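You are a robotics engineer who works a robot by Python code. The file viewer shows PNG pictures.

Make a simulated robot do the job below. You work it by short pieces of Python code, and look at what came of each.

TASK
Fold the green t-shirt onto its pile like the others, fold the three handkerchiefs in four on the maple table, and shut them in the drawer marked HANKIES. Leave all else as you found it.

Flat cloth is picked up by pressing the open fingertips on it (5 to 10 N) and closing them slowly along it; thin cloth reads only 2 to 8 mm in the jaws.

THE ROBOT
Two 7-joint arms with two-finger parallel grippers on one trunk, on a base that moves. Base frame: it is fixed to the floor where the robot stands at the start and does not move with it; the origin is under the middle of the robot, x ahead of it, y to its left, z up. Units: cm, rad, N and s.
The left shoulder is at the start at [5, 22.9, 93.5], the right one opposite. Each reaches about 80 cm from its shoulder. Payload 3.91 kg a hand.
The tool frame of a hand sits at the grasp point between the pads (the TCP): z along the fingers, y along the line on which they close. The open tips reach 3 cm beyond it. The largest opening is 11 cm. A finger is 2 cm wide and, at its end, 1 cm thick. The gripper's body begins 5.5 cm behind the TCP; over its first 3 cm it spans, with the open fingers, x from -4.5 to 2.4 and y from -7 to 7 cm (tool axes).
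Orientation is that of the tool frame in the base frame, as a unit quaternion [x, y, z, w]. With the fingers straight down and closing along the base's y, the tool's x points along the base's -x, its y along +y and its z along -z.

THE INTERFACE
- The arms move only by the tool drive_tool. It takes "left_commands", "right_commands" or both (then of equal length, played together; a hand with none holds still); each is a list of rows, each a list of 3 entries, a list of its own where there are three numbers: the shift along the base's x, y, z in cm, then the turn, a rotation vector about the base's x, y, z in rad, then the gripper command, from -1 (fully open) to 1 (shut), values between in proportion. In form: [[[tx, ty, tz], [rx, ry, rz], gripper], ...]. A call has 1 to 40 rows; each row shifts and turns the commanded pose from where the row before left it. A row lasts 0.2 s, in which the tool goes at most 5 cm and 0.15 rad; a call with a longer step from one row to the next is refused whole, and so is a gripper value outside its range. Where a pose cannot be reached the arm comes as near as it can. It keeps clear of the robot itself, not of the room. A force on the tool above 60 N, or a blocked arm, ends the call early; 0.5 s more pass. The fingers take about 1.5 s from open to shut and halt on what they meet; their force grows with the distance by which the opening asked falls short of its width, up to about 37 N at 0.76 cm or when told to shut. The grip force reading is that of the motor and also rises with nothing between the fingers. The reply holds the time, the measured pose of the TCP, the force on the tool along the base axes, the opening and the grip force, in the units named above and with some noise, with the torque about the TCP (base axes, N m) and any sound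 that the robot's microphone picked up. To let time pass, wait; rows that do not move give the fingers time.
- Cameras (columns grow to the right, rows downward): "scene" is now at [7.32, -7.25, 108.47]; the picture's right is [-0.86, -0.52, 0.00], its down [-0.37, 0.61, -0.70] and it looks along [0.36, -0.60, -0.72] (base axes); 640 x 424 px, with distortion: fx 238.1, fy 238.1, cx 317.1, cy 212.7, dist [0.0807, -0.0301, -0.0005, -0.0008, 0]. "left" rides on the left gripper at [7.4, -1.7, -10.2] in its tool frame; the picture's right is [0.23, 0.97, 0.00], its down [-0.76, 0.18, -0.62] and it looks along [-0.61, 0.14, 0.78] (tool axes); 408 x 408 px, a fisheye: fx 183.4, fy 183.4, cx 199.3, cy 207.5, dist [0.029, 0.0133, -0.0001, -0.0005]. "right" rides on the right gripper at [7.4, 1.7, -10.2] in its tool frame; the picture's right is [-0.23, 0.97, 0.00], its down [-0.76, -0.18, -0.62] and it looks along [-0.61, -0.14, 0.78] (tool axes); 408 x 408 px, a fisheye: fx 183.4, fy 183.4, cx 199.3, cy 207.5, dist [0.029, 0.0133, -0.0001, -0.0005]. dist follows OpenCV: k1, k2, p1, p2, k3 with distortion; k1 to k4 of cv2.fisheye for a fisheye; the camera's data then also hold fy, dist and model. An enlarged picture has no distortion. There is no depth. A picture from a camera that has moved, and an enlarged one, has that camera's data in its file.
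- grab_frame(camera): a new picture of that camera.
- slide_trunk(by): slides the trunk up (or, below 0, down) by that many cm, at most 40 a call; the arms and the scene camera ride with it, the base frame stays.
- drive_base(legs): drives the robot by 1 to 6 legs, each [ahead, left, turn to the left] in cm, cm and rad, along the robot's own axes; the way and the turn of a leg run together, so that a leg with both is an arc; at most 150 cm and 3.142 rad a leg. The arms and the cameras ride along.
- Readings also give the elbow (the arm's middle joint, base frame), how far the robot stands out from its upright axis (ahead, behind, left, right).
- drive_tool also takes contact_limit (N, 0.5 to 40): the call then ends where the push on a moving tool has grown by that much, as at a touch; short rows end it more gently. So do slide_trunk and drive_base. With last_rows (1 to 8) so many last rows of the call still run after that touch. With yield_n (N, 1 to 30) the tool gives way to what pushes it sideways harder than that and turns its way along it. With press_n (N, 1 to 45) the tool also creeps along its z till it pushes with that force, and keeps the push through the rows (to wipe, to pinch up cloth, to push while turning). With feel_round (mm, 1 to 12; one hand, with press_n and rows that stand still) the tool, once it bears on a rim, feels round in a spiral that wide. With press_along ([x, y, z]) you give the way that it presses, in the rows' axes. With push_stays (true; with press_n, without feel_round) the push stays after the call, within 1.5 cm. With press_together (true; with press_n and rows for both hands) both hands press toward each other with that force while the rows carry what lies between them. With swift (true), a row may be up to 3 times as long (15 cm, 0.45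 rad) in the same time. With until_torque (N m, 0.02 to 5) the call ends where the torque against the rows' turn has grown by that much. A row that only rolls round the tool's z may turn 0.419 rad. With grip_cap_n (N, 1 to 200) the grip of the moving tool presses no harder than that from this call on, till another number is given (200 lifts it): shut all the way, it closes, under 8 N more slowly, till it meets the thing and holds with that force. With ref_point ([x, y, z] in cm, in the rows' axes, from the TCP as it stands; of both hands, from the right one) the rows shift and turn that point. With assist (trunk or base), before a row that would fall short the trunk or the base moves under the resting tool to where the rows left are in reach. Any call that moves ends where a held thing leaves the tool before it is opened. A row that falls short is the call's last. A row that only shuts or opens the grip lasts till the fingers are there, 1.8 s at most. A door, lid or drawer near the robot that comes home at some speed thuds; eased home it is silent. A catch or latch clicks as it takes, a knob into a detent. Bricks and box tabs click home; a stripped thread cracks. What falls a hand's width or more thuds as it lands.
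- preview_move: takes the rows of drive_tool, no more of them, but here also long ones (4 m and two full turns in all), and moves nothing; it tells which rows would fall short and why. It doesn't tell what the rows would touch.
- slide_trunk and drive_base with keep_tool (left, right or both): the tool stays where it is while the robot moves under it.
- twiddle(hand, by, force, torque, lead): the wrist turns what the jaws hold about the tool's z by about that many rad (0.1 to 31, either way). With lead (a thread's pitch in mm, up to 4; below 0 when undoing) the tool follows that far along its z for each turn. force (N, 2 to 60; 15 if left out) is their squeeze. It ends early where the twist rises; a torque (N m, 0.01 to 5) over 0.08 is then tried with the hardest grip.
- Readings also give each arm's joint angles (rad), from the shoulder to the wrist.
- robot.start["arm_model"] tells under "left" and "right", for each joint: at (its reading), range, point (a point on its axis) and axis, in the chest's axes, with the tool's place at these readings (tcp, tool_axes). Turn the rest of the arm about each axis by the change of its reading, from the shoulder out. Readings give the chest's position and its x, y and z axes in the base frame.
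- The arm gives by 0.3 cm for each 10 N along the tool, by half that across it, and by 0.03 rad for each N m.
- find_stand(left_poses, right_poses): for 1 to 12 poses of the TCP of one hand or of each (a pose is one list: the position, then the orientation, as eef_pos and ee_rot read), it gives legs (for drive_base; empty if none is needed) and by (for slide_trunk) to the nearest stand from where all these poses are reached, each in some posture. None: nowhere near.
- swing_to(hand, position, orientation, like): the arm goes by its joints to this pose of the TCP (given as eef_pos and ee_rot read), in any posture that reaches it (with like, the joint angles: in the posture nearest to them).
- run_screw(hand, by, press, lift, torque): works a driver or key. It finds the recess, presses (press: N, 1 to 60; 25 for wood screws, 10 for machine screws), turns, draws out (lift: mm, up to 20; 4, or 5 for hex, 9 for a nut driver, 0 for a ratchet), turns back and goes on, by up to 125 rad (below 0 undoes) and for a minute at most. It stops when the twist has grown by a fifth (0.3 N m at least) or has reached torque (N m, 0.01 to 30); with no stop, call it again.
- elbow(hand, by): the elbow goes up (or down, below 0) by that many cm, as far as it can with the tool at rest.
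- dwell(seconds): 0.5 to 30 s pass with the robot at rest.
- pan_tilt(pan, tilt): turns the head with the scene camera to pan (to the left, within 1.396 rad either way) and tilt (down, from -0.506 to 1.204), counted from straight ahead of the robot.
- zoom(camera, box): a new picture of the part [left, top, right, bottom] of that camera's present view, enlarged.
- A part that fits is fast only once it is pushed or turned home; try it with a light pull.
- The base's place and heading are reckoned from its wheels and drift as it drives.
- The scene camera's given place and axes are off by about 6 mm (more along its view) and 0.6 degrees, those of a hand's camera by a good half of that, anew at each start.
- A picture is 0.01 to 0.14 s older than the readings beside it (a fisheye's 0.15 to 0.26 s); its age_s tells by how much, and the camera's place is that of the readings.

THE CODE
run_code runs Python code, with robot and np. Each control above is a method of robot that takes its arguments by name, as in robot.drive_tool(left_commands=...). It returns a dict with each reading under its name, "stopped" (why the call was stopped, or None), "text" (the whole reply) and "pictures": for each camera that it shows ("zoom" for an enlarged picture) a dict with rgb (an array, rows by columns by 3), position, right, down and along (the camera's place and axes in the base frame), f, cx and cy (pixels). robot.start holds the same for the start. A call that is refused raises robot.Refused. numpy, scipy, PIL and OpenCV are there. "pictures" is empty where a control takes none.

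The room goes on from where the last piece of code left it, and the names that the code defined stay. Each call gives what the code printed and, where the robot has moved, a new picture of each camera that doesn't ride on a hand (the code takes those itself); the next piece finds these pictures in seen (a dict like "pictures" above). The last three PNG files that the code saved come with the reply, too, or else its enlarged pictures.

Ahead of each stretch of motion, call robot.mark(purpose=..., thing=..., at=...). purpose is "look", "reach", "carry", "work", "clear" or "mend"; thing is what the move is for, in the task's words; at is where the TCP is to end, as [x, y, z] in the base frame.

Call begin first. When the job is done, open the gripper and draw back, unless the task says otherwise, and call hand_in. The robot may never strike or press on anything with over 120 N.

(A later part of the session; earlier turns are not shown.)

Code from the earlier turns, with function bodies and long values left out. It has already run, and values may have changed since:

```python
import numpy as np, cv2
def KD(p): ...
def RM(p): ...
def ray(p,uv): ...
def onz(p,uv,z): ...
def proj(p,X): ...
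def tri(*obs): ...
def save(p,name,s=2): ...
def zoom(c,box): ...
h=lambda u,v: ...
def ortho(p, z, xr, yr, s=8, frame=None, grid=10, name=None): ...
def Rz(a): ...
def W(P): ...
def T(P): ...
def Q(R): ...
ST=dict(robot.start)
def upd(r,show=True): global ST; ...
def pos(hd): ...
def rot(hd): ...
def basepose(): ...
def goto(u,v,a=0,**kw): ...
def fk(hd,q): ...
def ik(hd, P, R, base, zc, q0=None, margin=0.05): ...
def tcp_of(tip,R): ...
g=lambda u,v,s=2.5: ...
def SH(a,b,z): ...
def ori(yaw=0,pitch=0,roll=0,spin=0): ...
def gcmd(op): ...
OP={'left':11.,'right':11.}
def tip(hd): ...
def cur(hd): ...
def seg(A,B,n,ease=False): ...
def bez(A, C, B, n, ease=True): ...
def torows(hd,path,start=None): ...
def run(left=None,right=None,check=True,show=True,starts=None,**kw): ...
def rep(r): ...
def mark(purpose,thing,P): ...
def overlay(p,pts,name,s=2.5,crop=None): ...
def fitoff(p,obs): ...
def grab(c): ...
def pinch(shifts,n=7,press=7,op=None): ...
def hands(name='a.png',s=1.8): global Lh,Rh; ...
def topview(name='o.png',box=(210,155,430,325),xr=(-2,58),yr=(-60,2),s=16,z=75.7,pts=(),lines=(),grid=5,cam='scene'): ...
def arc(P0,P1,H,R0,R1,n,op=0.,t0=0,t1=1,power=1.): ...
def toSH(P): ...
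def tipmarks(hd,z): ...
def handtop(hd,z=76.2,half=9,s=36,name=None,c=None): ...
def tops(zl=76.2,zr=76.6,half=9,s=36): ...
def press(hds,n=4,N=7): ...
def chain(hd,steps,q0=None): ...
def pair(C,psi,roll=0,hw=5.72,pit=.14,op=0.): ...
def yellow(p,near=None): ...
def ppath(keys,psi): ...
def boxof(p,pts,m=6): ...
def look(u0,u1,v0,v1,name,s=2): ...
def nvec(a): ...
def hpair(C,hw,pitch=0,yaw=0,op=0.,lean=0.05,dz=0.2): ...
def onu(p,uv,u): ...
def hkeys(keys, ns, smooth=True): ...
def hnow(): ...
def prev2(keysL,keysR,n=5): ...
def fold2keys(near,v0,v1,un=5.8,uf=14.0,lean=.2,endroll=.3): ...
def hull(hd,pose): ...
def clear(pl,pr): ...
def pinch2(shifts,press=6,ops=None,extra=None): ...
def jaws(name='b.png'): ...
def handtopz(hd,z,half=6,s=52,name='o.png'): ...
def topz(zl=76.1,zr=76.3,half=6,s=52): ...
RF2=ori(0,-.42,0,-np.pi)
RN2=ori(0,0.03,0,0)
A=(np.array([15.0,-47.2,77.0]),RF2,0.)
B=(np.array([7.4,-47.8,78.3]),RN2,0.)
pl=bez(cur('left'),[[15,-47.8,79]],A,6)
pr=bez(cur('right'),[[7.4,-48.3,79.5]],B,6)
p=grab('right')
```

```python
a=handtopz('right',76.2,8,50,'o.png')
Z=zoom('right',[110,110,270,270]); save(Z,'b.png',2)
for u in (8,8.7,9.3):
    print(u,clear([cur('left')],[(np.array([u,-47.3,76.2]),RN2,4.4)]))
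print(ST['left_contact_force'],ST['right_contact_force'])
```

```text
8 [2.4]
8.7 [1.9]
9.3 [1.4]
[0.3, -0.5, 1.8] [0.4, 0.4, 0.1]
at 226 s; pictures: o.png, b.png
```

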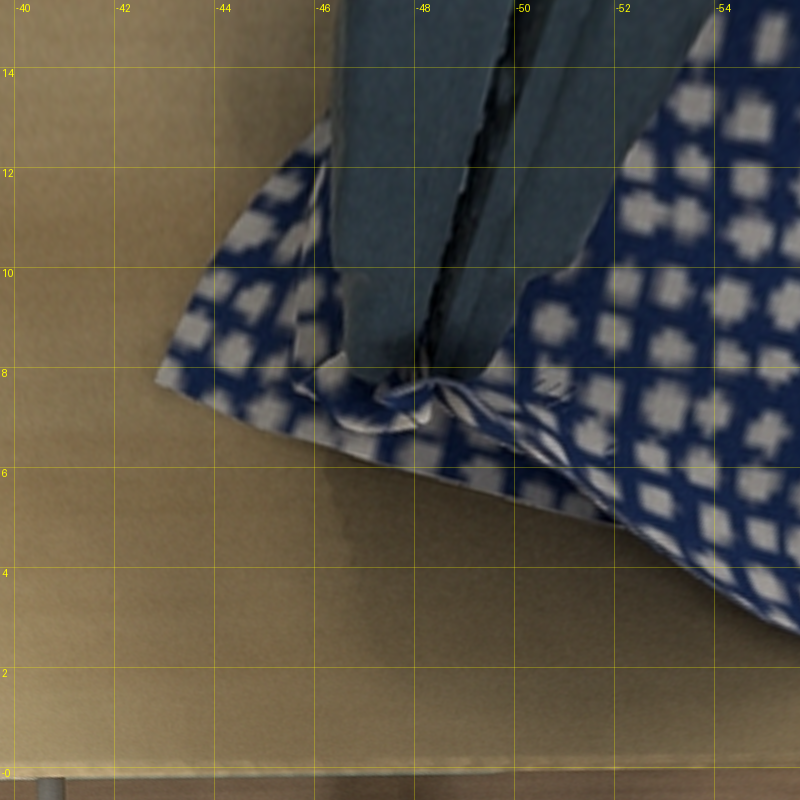

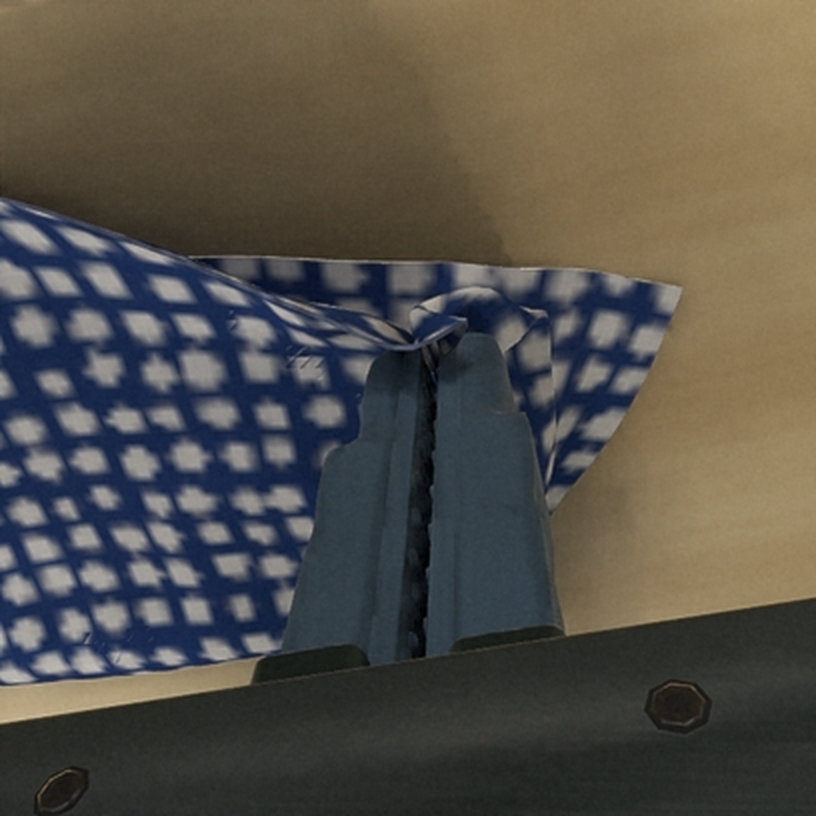

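```python
RF3=ori(0,-.48,0,-np.pi)
mark('mend','blue handkerchief',[8.3,-46.9,80.4])
A=cur('right'); B=(np.array([7.5,-47.6,77.3]),RN2,0.); C=(np.array([7.6,-47.4,77.5]),RN2,2.4); D=(np.array([8.3,-46.9,77.6]),RN2,4.4)
pr=seg(A,B,2)+seg(B,C,3)+seg(C,D,3)
L0=cur('left'); pl=seg(L0,(L0[0]+[0,0,.12],RF3,0.),8)
print(clear(pl,pr))
r=run(pl,pr)
a=handtopz('right',76.2,8,50,'o.png')
Z=zoom('right',[110,110,270,270]); save(Z,'b.png',2)
```

```text
[2.8, 2.9, 2.9, 2.9, 2.9, 2.8, 2.6, 2.5]
t=228.0 stop=None | l tip[ 15.07 -47.19  77.16] F=[ 0.26 -0.12  0.1 ] gap=0.23 gf=37.1 | r tip[  8.29 -46.9   77.54] F=[ 0.07 -0.19 -0.2 ] gap=4.39 gf=0.0 
   >> ['stops so far: 2']
at 228 s; pictures: scene, o.png, b.png
```

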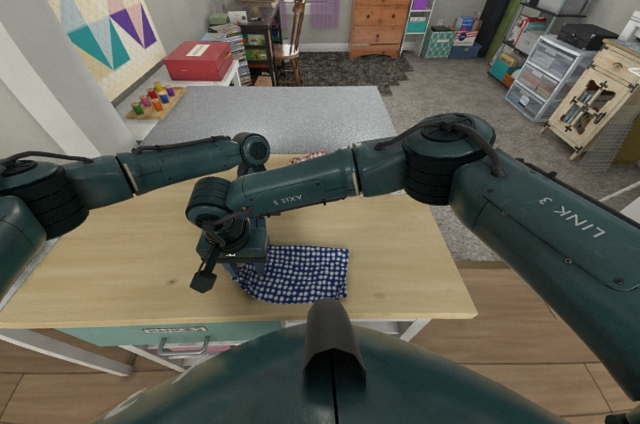

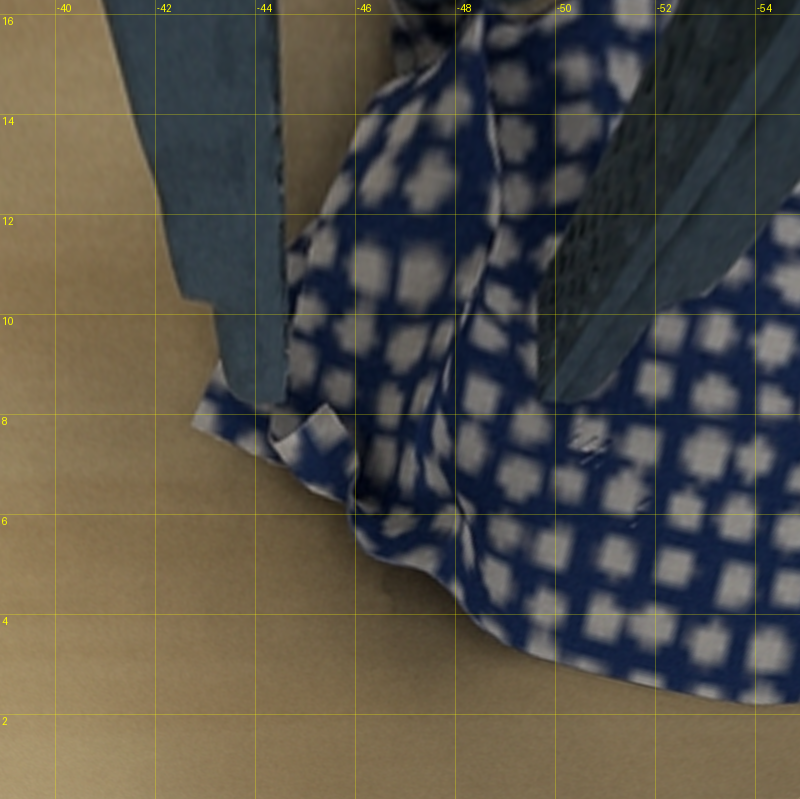

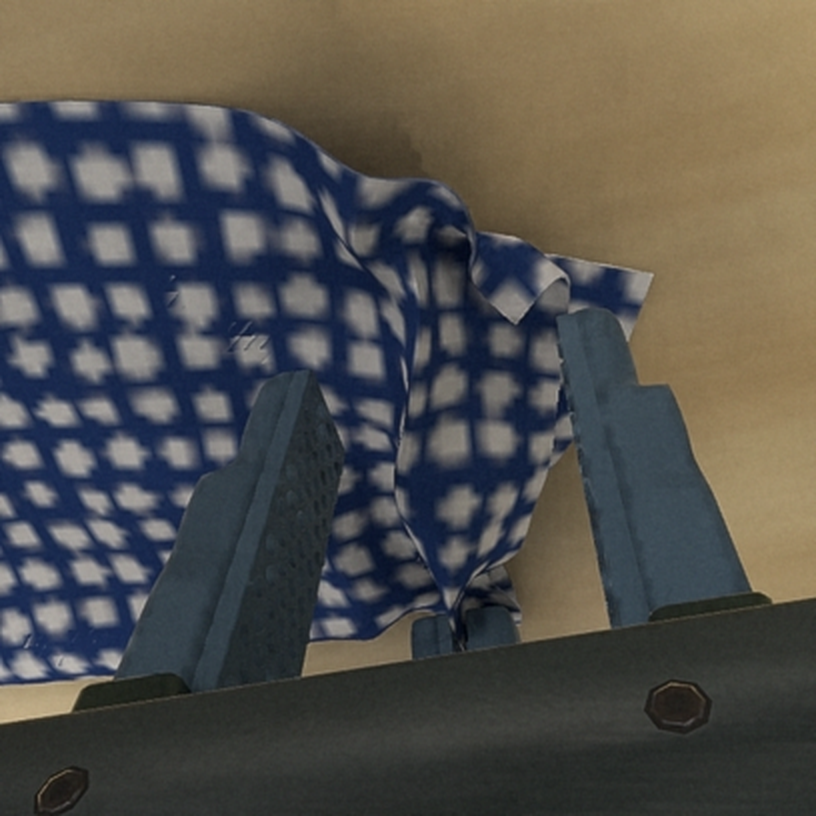

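```python
mark('reach','blue handkerchief',[8.2,-46.6,79.2])
r=run(right=seg(cur('right'),(np.array([8.2,-46.6,76.45]),RN2,4.4),2))
press(['right'],4,8)
Z=zoom('right',[110,110,270,270]); save(Z,'a.png',1.5)
a=handtopz('right',76.2,8,50,'o.png')
```

```text
t=228.8 stop=None | l tip[ 15.07 -47.19  77.16] F=[ 0.35 -0.09  0.  ] gap=0.23 gf=36.7 | r tip[  8.24 -46.61  76.47] F=[-0.01  0.32  0.1 ] gap=4.39 gf=0.1 
   >> ['stops so far: 2']
t=229.8 stop=None | l tip[ 15.03 -47.21  77.13] F=[0.41 0.04 1.  ] gap=0.23 gf=36.9 | r tip[  8.27 -46.62  76.11] F=[ 0.   -1.17  9.7 ] gap=4.39 gf=0.2 
   >> ['stops so far: 2']
at 230 s; pictures: scene, a.png, o.png
```

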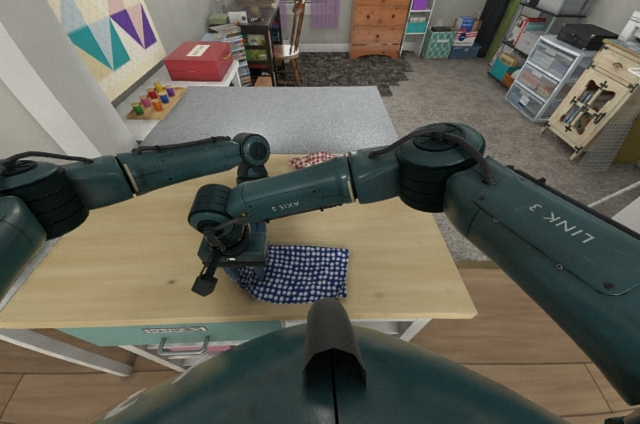

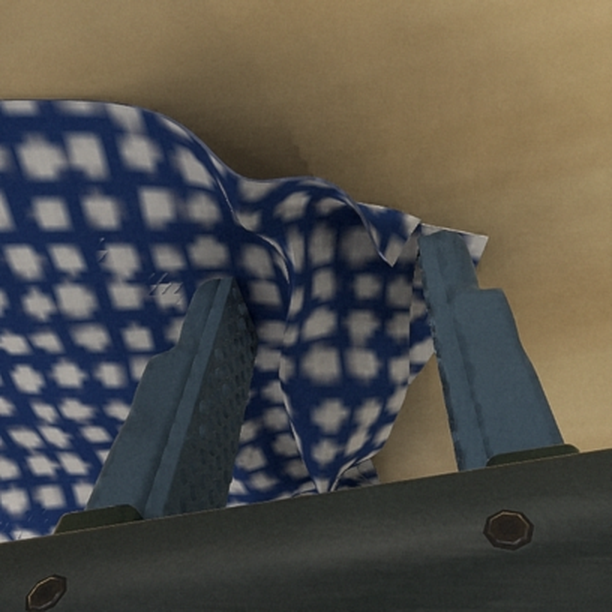

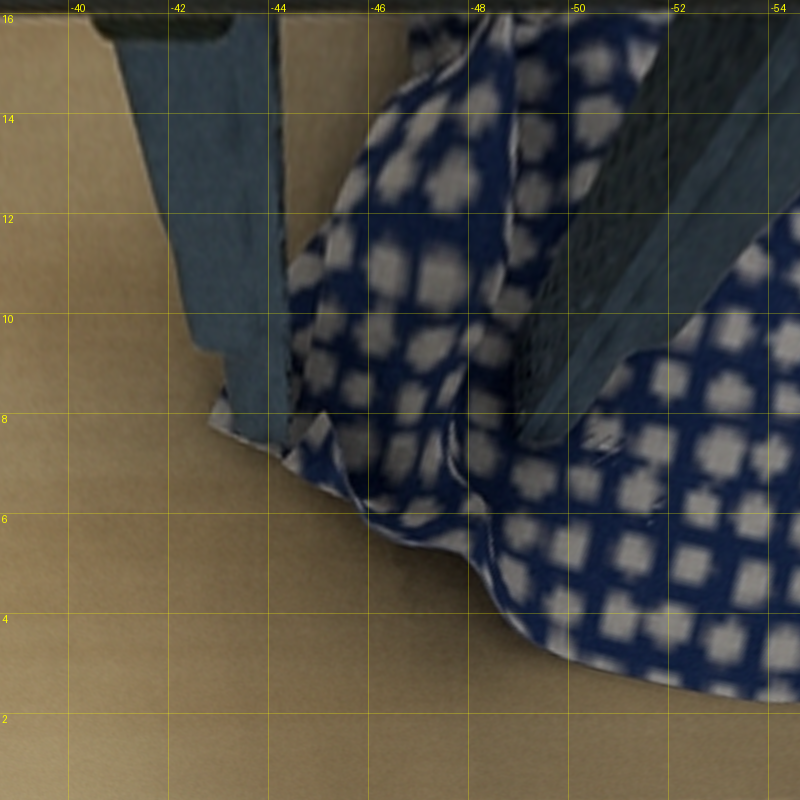

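```python
mark('work','blue handkerchief',[8.2,-48.8,79.2])
pinch({'right':[0,-2.1,0]},n=8,press=8)
Z=zoom('right',[110,110,270,270]); save(Z,'a.png',1.5)
a=handtopz('right',76.2,8,50,'o.png')
```

```text
t=232.0 stop=None | l tip[ 15.03 -47.21  77.14] F=[ 0.35 -0.09  0.6 ] gap=0.23 gf=36.9 | r tip[  8.19 -48.56  76.11] F=[0.36 1.94 8.7 ] gap=0.86 gf=15.2 
   >> ['stops so far: 2']
at 232 s; pictures: scene, a.png, o.png
```

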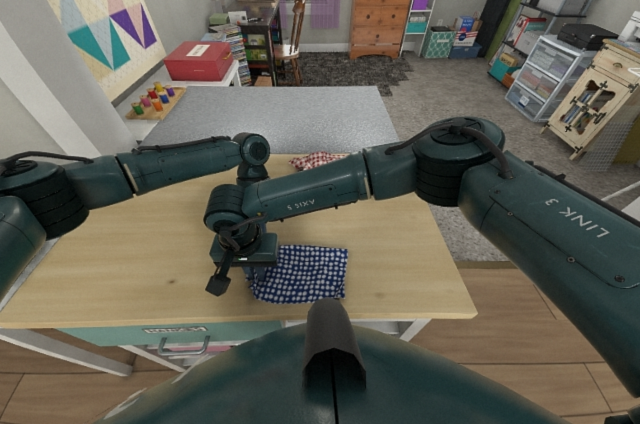

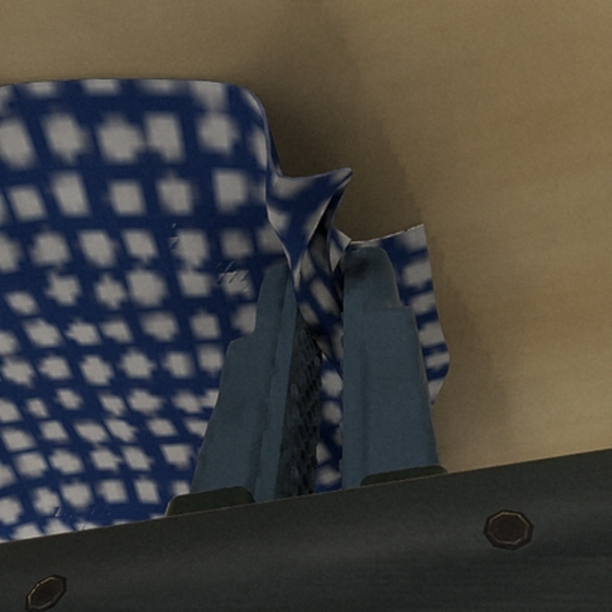

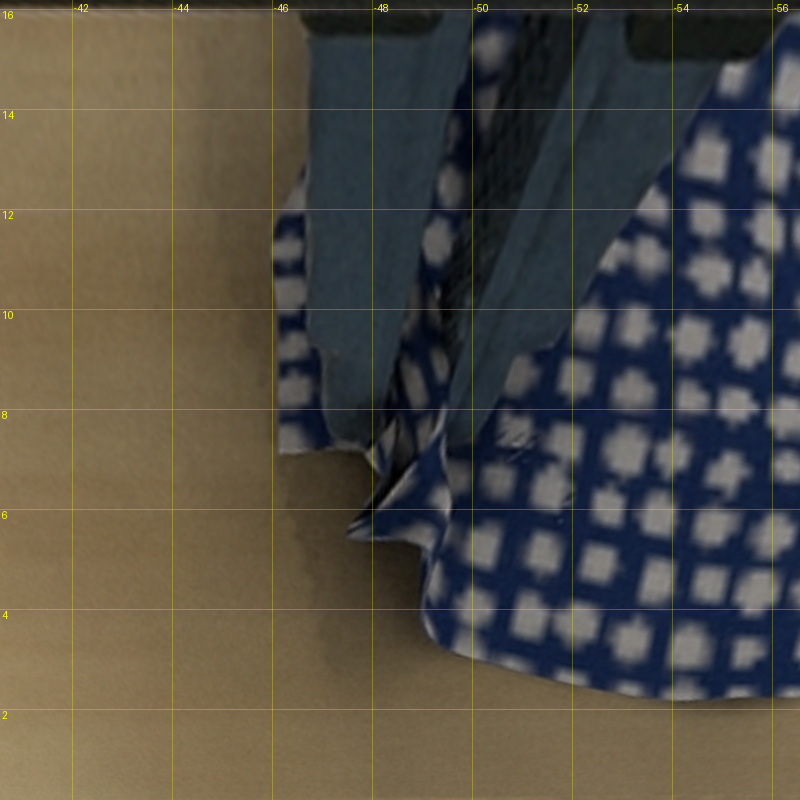

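```python
A=cur('right')
r=run(right=seg(A,(A[0]+[0,0,.45],RN2,0.),2)+[(A[0]+[0,0,.45],RN2,0.)]*2)
Z=zoom('right',[110,110,270,270]); save(Z,'a.png',1.5)
```

```text
t=232.9 stop=None | l tip[ 15.05 -47.21  77.14] F=[ 0.16 -0.15  0.5 ] gap=0.23 gf=36.7 | r tip[  8.19 -48.79  76.16] F=[0.37 0.45 0.3 ] gap=0.82 gf=14.9 
   >> ['stops so far: 2']
at 233 s; pictures: scene, a.png
```

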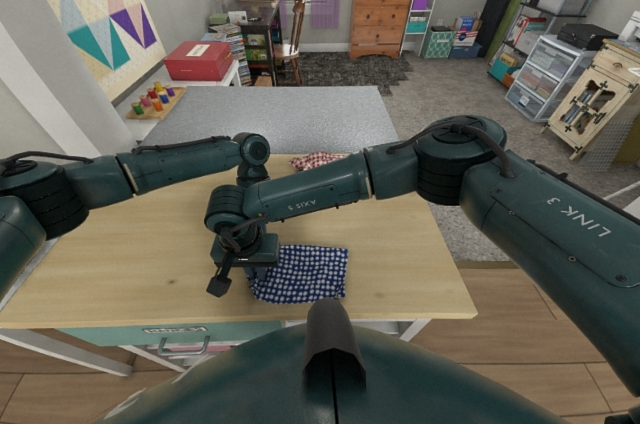

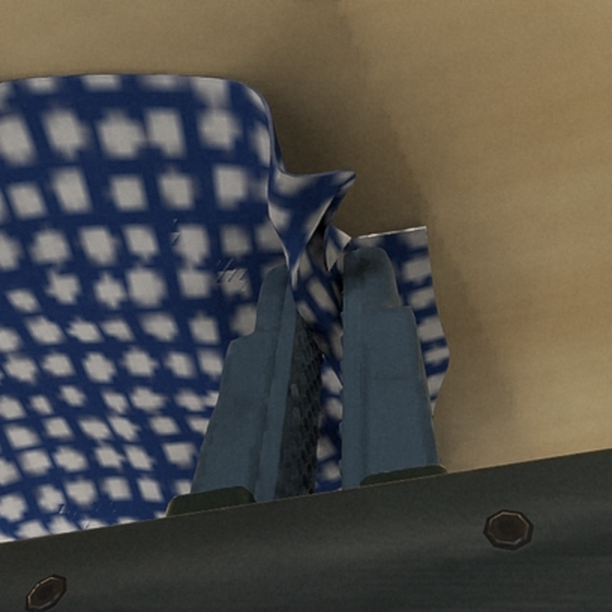

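```python
def via(A,keys,ns):
    P=[];c=A
    for k,n in zip(keys,ns): P+=seg(c,k,n); c=k
    X=np.array([A[0]]+[p[0] for p in P]); Y=X.copy(); Y[1:-1]=.25*X[:-2]+.5*X[1:-1]+.25*X[2:]
    return [(Y[i+1],p[1],p[2]) for i,p in enumerate(P)]
kl=[(np.array([15.1,-49.5,81.0]),ori(0,-.45,.03,-np.pi),0.),(np.array([15.0,-55.3,83.8]),ori(0,-.4,.12,-np.pi),0.),(np.array([14.7,-63.3,78.4]),ori(0,-.35,.25,-np.pi),0.)]
kr=[(np.array([7.7,-50.5,79.8]),ori(0,.03,.03,0),0.),(np.array([6.8,-54.8,81.9]),ori(0,.05,.12,0),0.),(np.array([5.8,-60.8,78.0]),ori(0,.05,.25,0),0.)]
pl=via(cur('left'),kl,[3,4,6]); pr=via(cur('right'),kr,[3,4,6])
print(clear(pl,pr))
mark('work','blue handkerchief',[5.8,-60.8,81])
r=run(pl,pr)
hands('a.png'); look(-3,25,-75,-40,'c.png')
```

```text
[3.0, 3.0, 3.1, 3.1, 3.1, 3.2, 3.3, 3.3, 3.4, 3.5, 3.6, 3.6, 3.6]
t=236.1 stop=None | l tip[ 14.6  -63.31  78.33] F=[-2.41  1.36  0.5 ] gap=0.23 gf=36.9 | r tip[  5.91 -60.86  77.97] F=[ 3.03 -1.02  0.3 ] gap=0.26 gf=36.9 
   >> ['stops so far: 2']
at 236 s; pictures: scene, a.png, c.png
```

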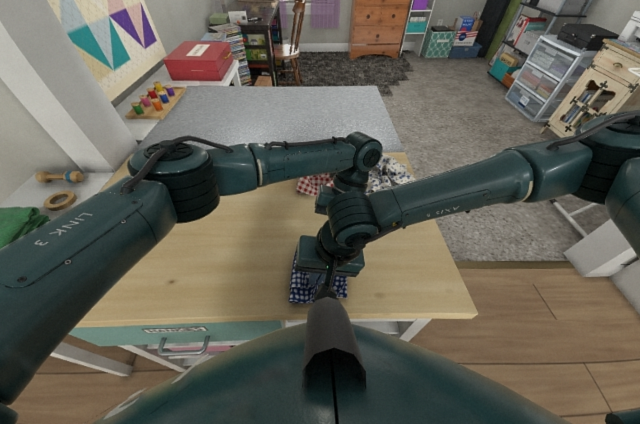

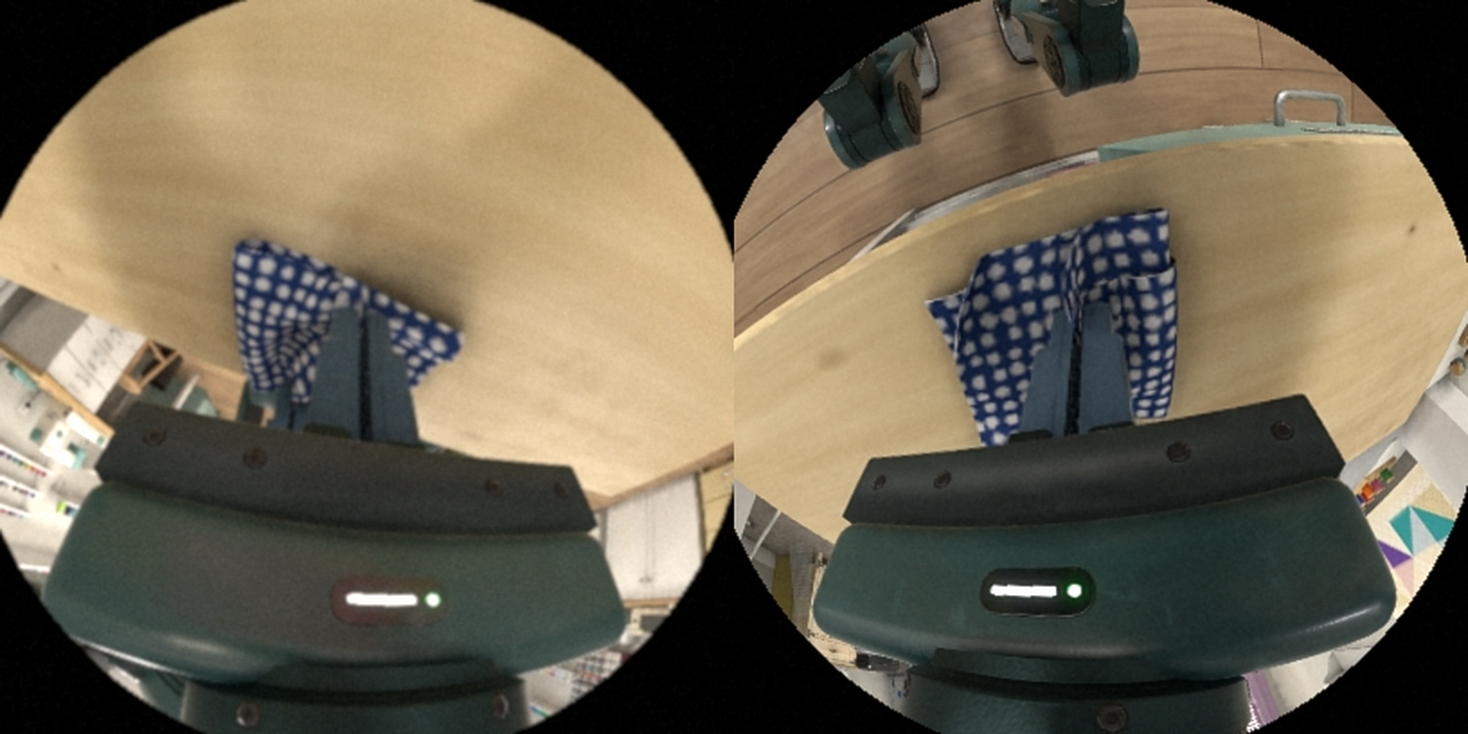

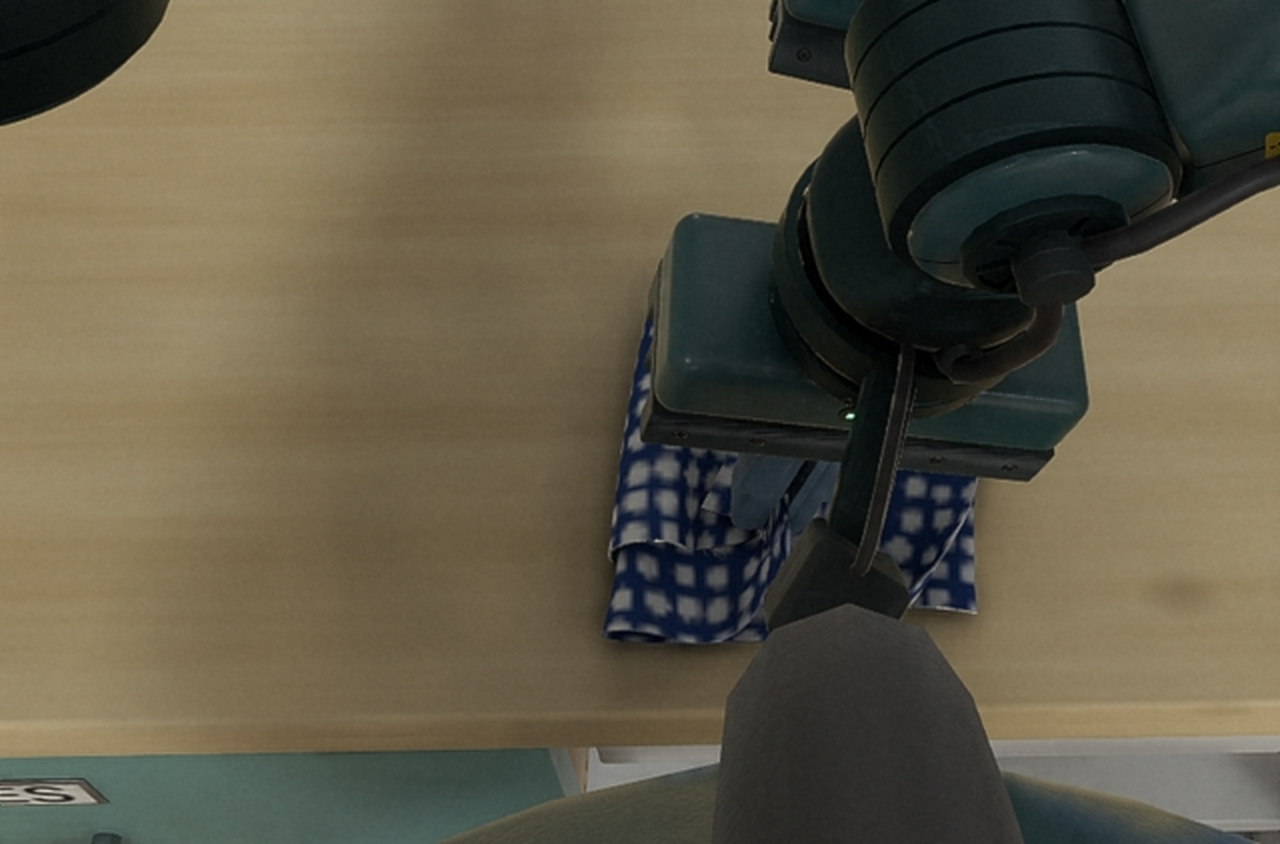

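```python
topz(76.6,76.8,10,36)
Lz=zoom('left',[115,110,275,270]);Rz_=zoom('right',[100,100,260,260]); save(np.hstack([Lz['rgb'],Rz_['rgb']]),'b.png',1.8)
```

```text
at 236 s; pictures: o.png, b.png
```

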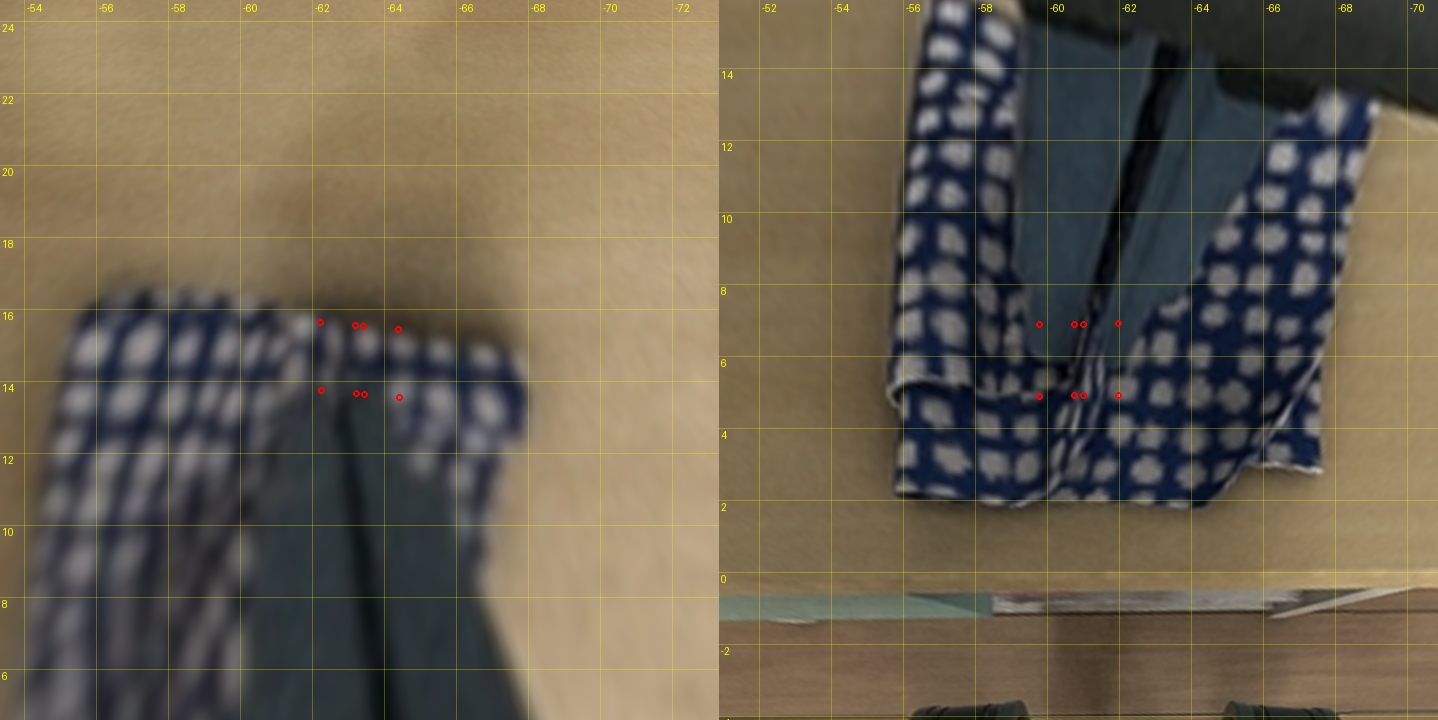

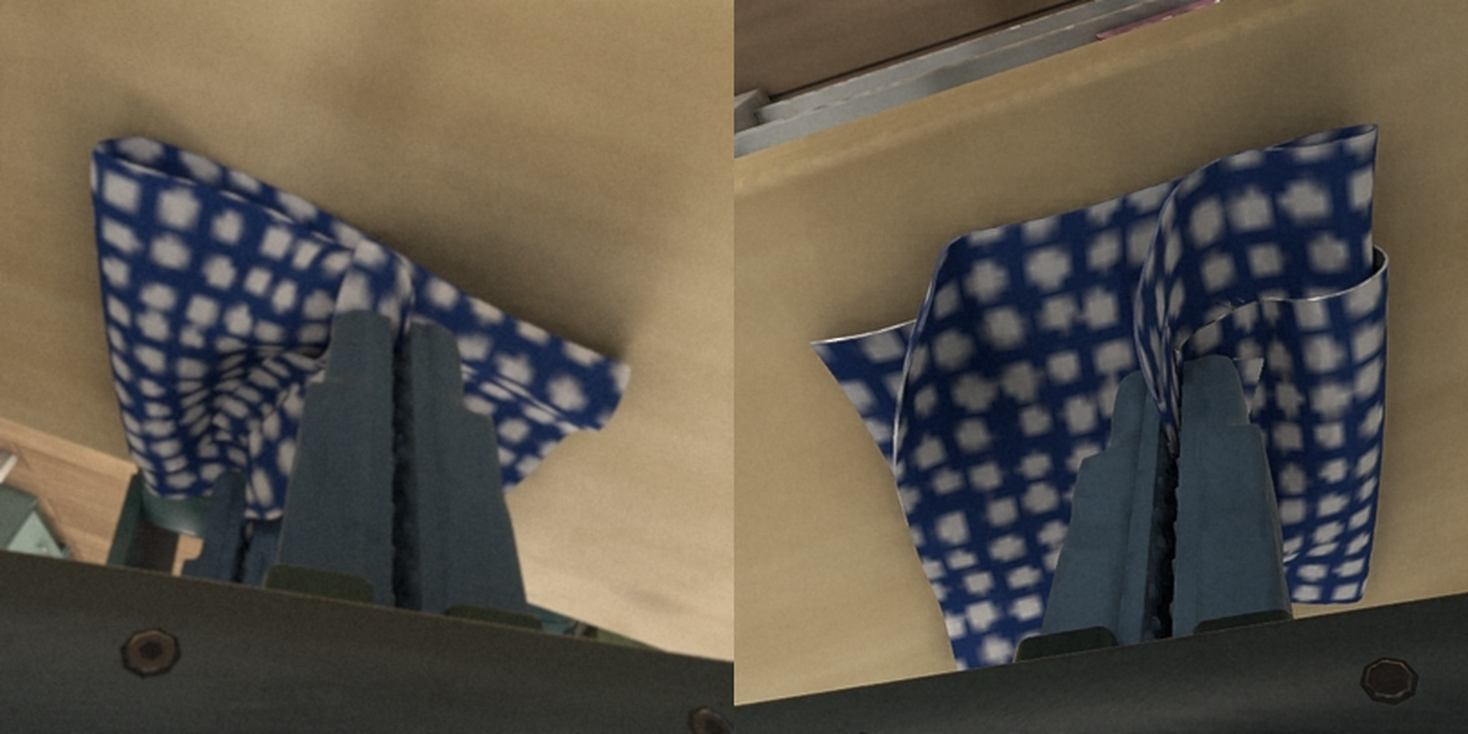

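```python
mark('clear','blue handkerchief',[5.8,-60.6,81])
A=cur('left');B=cur('right')
pl=seg(A,(np.array([14.5,-63.4,78.3]),ori(0,-.35,.2,-np.pi),4.2),5)
pr=seg(B,(np.array([5.8,-60.7,78.0]),ori(0,.05,.15,0),5.0),5)
r=run(pl,pr)
topz(76.8,77,10,36)
Lz=zoom('left',[115,110,275,270]);Rz_=zoom('right',[100,100,260,260]); save(np.hstack([Lz['rgb'],Rz_['rgb']]),'b.png',1.8)
```

```text
t=237.5 stop=None | l tip[ 14.59 -63.36  78.3 ] F=[ 0.23 -0.34 -0.1 ] gap=4.22 gf=0.1 | r tip[  5.73 -60.52  78.03] F=[0.59 0.43 0.2 ] gap=5.02 gf=0.1 
   >> ['stops so far: 2']
at 238 s; pictures: scene, o.png, b.png
```

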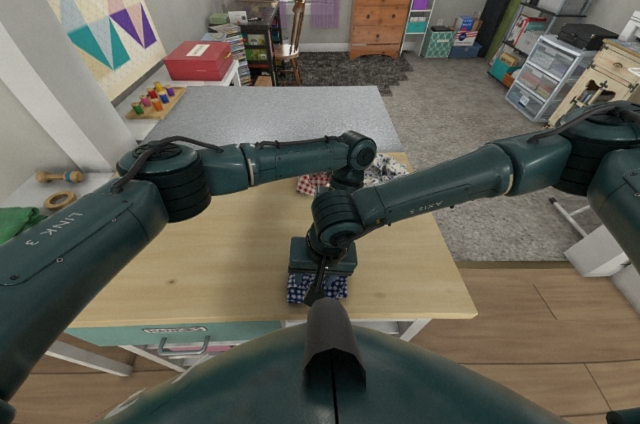

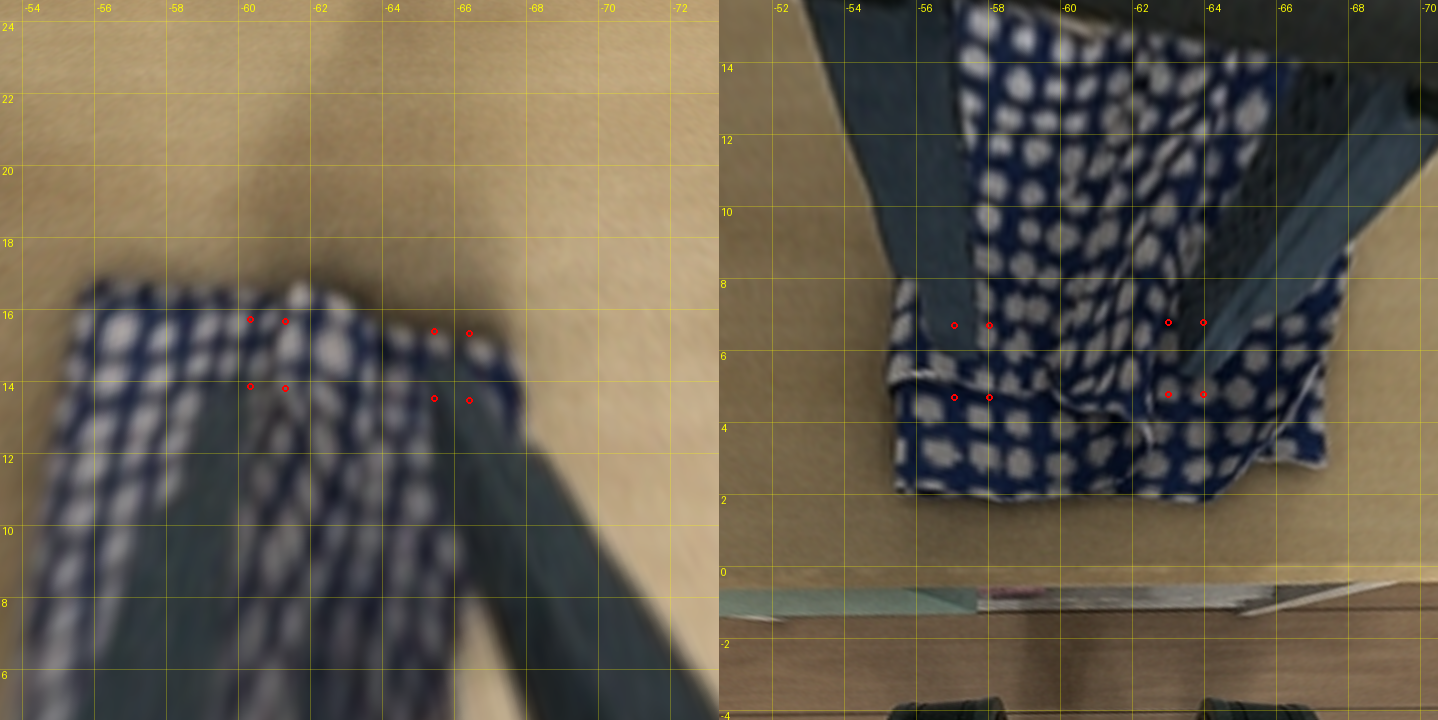

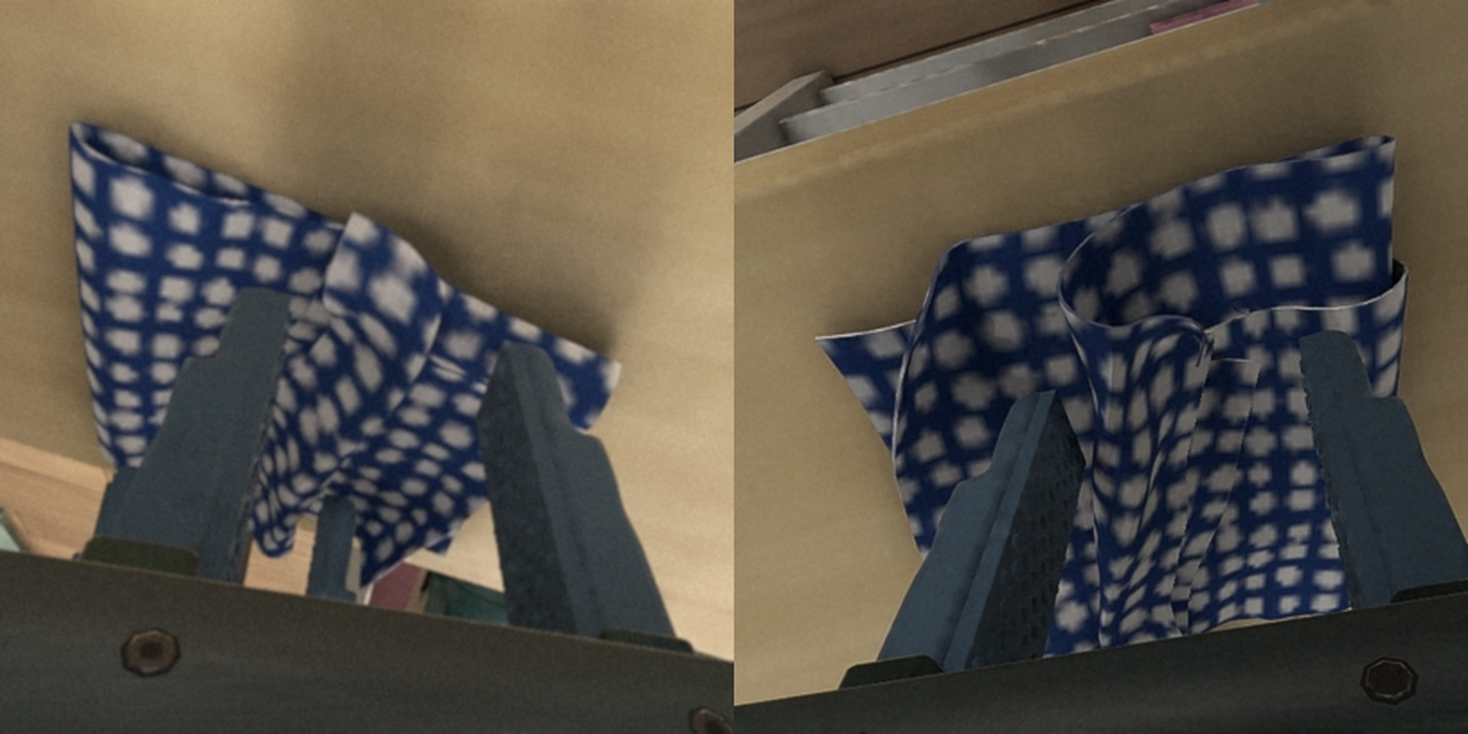

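```python
mark('work','blue handkerchief',[6.4,-68.5,80])
A=cur('left');B=cur('right')
RL=ori(0,-.38,0,-np.pi); RR=ori(0,.03,0,0)
pl=via(A,[(np.array([14.3,-62.6,77.5]),RL,4.6),(np.array([14.2,-65.5,77.45]),RL,5.0)],[3,4])
pr=via(B,[(np.array([6.4,-60.6,76.8]),RR,5.2),(np.array([6.4,-64.2,76.75]),RR,5.4)],[3,4])
print(clear(pl,pr))
r=run(pl,pr)
topz(76.8,77,10,36)
Lz=zoom('left',[115,110,275,270]);Rz_=zoom('right',[100,100,260,260]); save(np.hstack([Lz['rgb'],Rz_['rgb']]),'b.png',1.8)
```

```text
[3.5, 3.3, 3.1, 3.0, 3.0, 3.0, 3.0]
t=239.4 stop=None | l tip[ 14.16 -65.48  77.48] F=[ 0.48 -0.14 -0.3 ] gap=4.92 gf=0.0 | r tip[  6.41 -64.31  76.79] F=[0.24 0.51 0.  ] gap=5.35 gf=0.1 
   >> ['stops so far: 2']
at 239 s; pictures: scene, o.png, b.png
```

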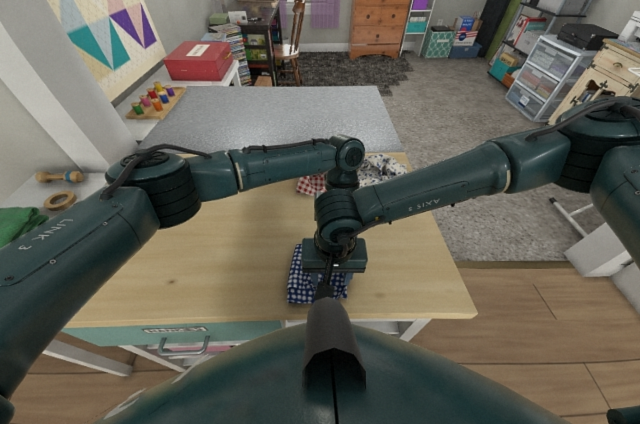

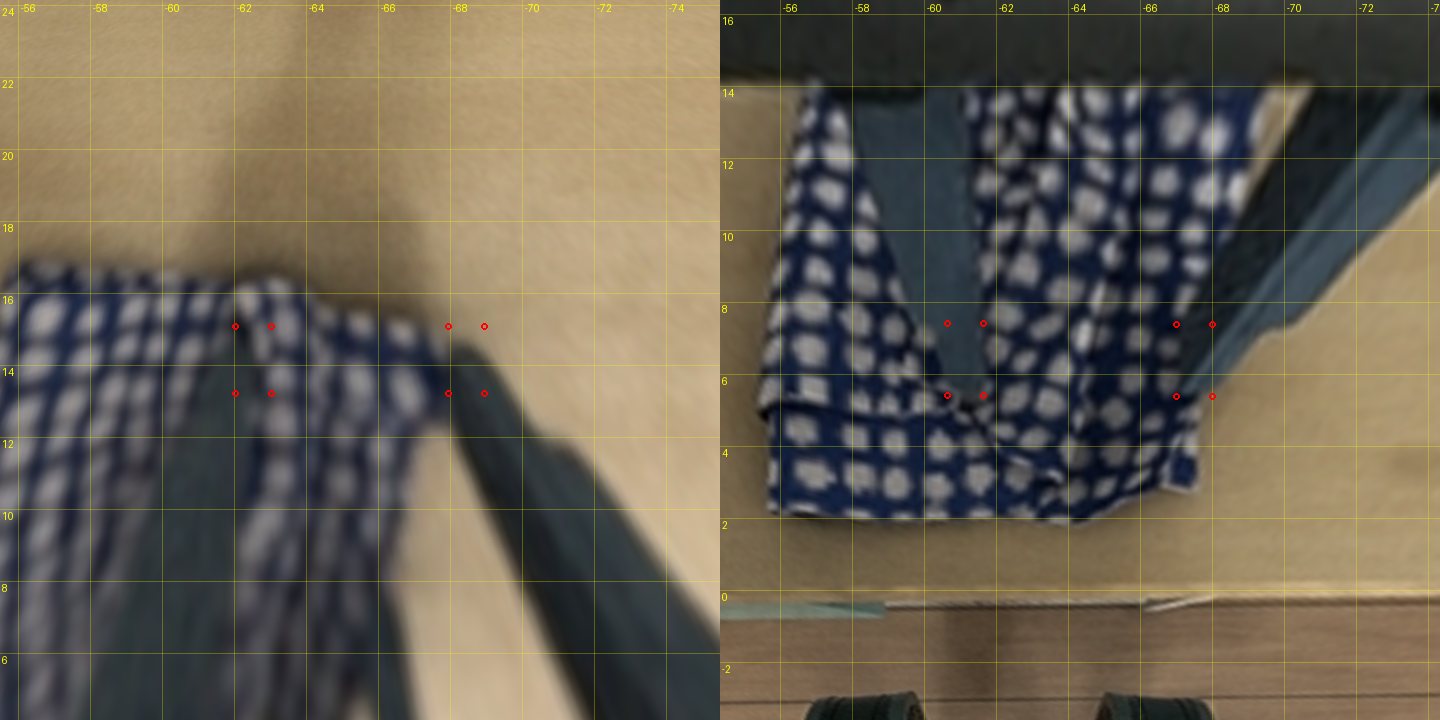

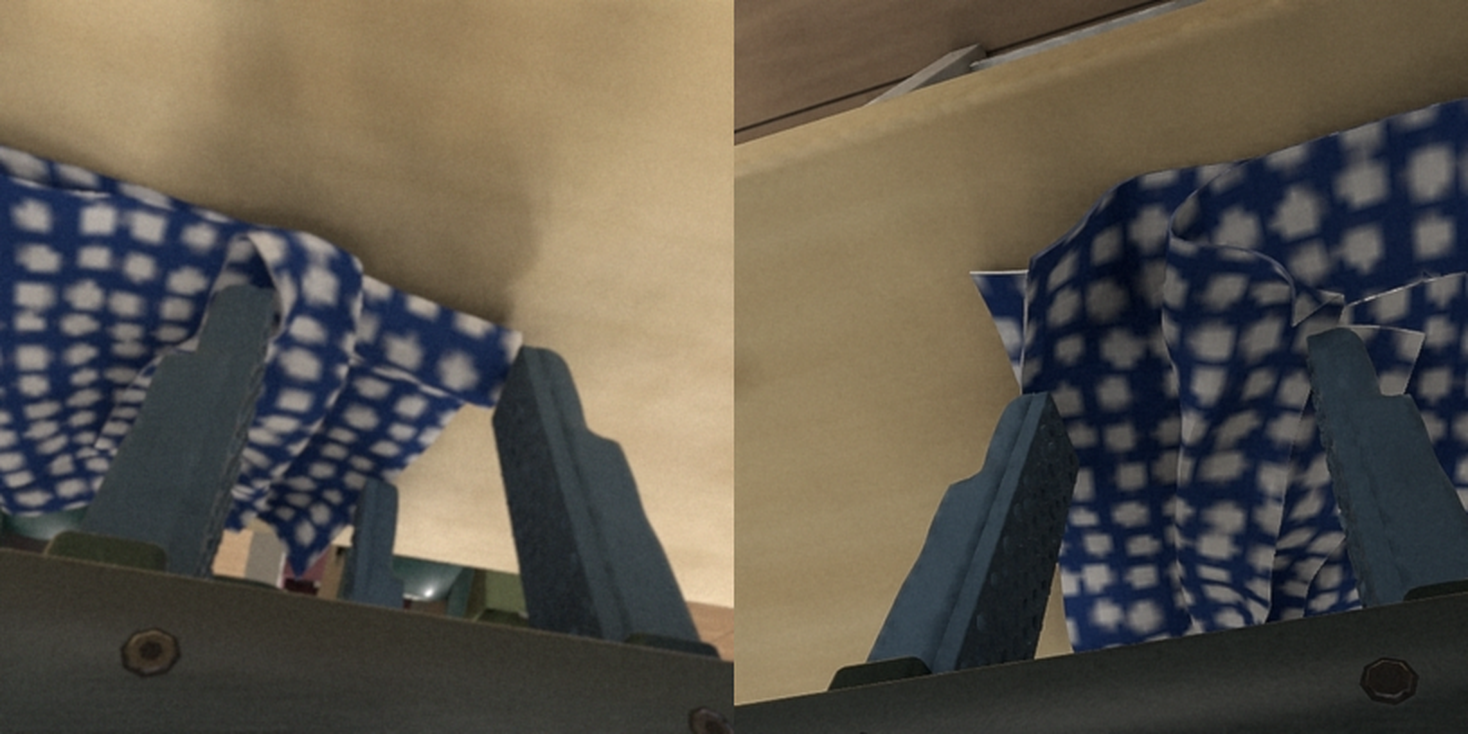

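```python
A=cur('left');B=cur('right')
pl=via(A,[(np.array([14.2,-65.9,77.1]),RL,5.0),(np.array([14.2,-67.5,77.05]),RL,5.0)],[2,3])
pr=via(B,[(np.array([6.4,-64.6,76.4]),RR,5.4),(np.array([6.3,-66.5,76.35]),RR,5.4)],[2,3])
r=run(pl,pr)
topz(76.8,77,10,36)
Lz=zoom('left',[115,110,275,270]);Rz_=zoom('right',[100,100,260,260]); save(np.hstack([Lz['rgb'],Rz_['rgb']]),'b.png',1.8)
```

```text
t=240.9 stop=None | l tip[ 14.2  -67.49  77.1 ] F=[ 0.29 -0.21 -0.4 ] gap=4.92 gf=0.1 | r tip[  6.22 -66.42  76.37] F=[0.2  0.92 2.9 ] gap=5.35 gf=0.5 
   >> ['stops so far: 2']
at 241 s; pictures: scene, o.png, b.png
```

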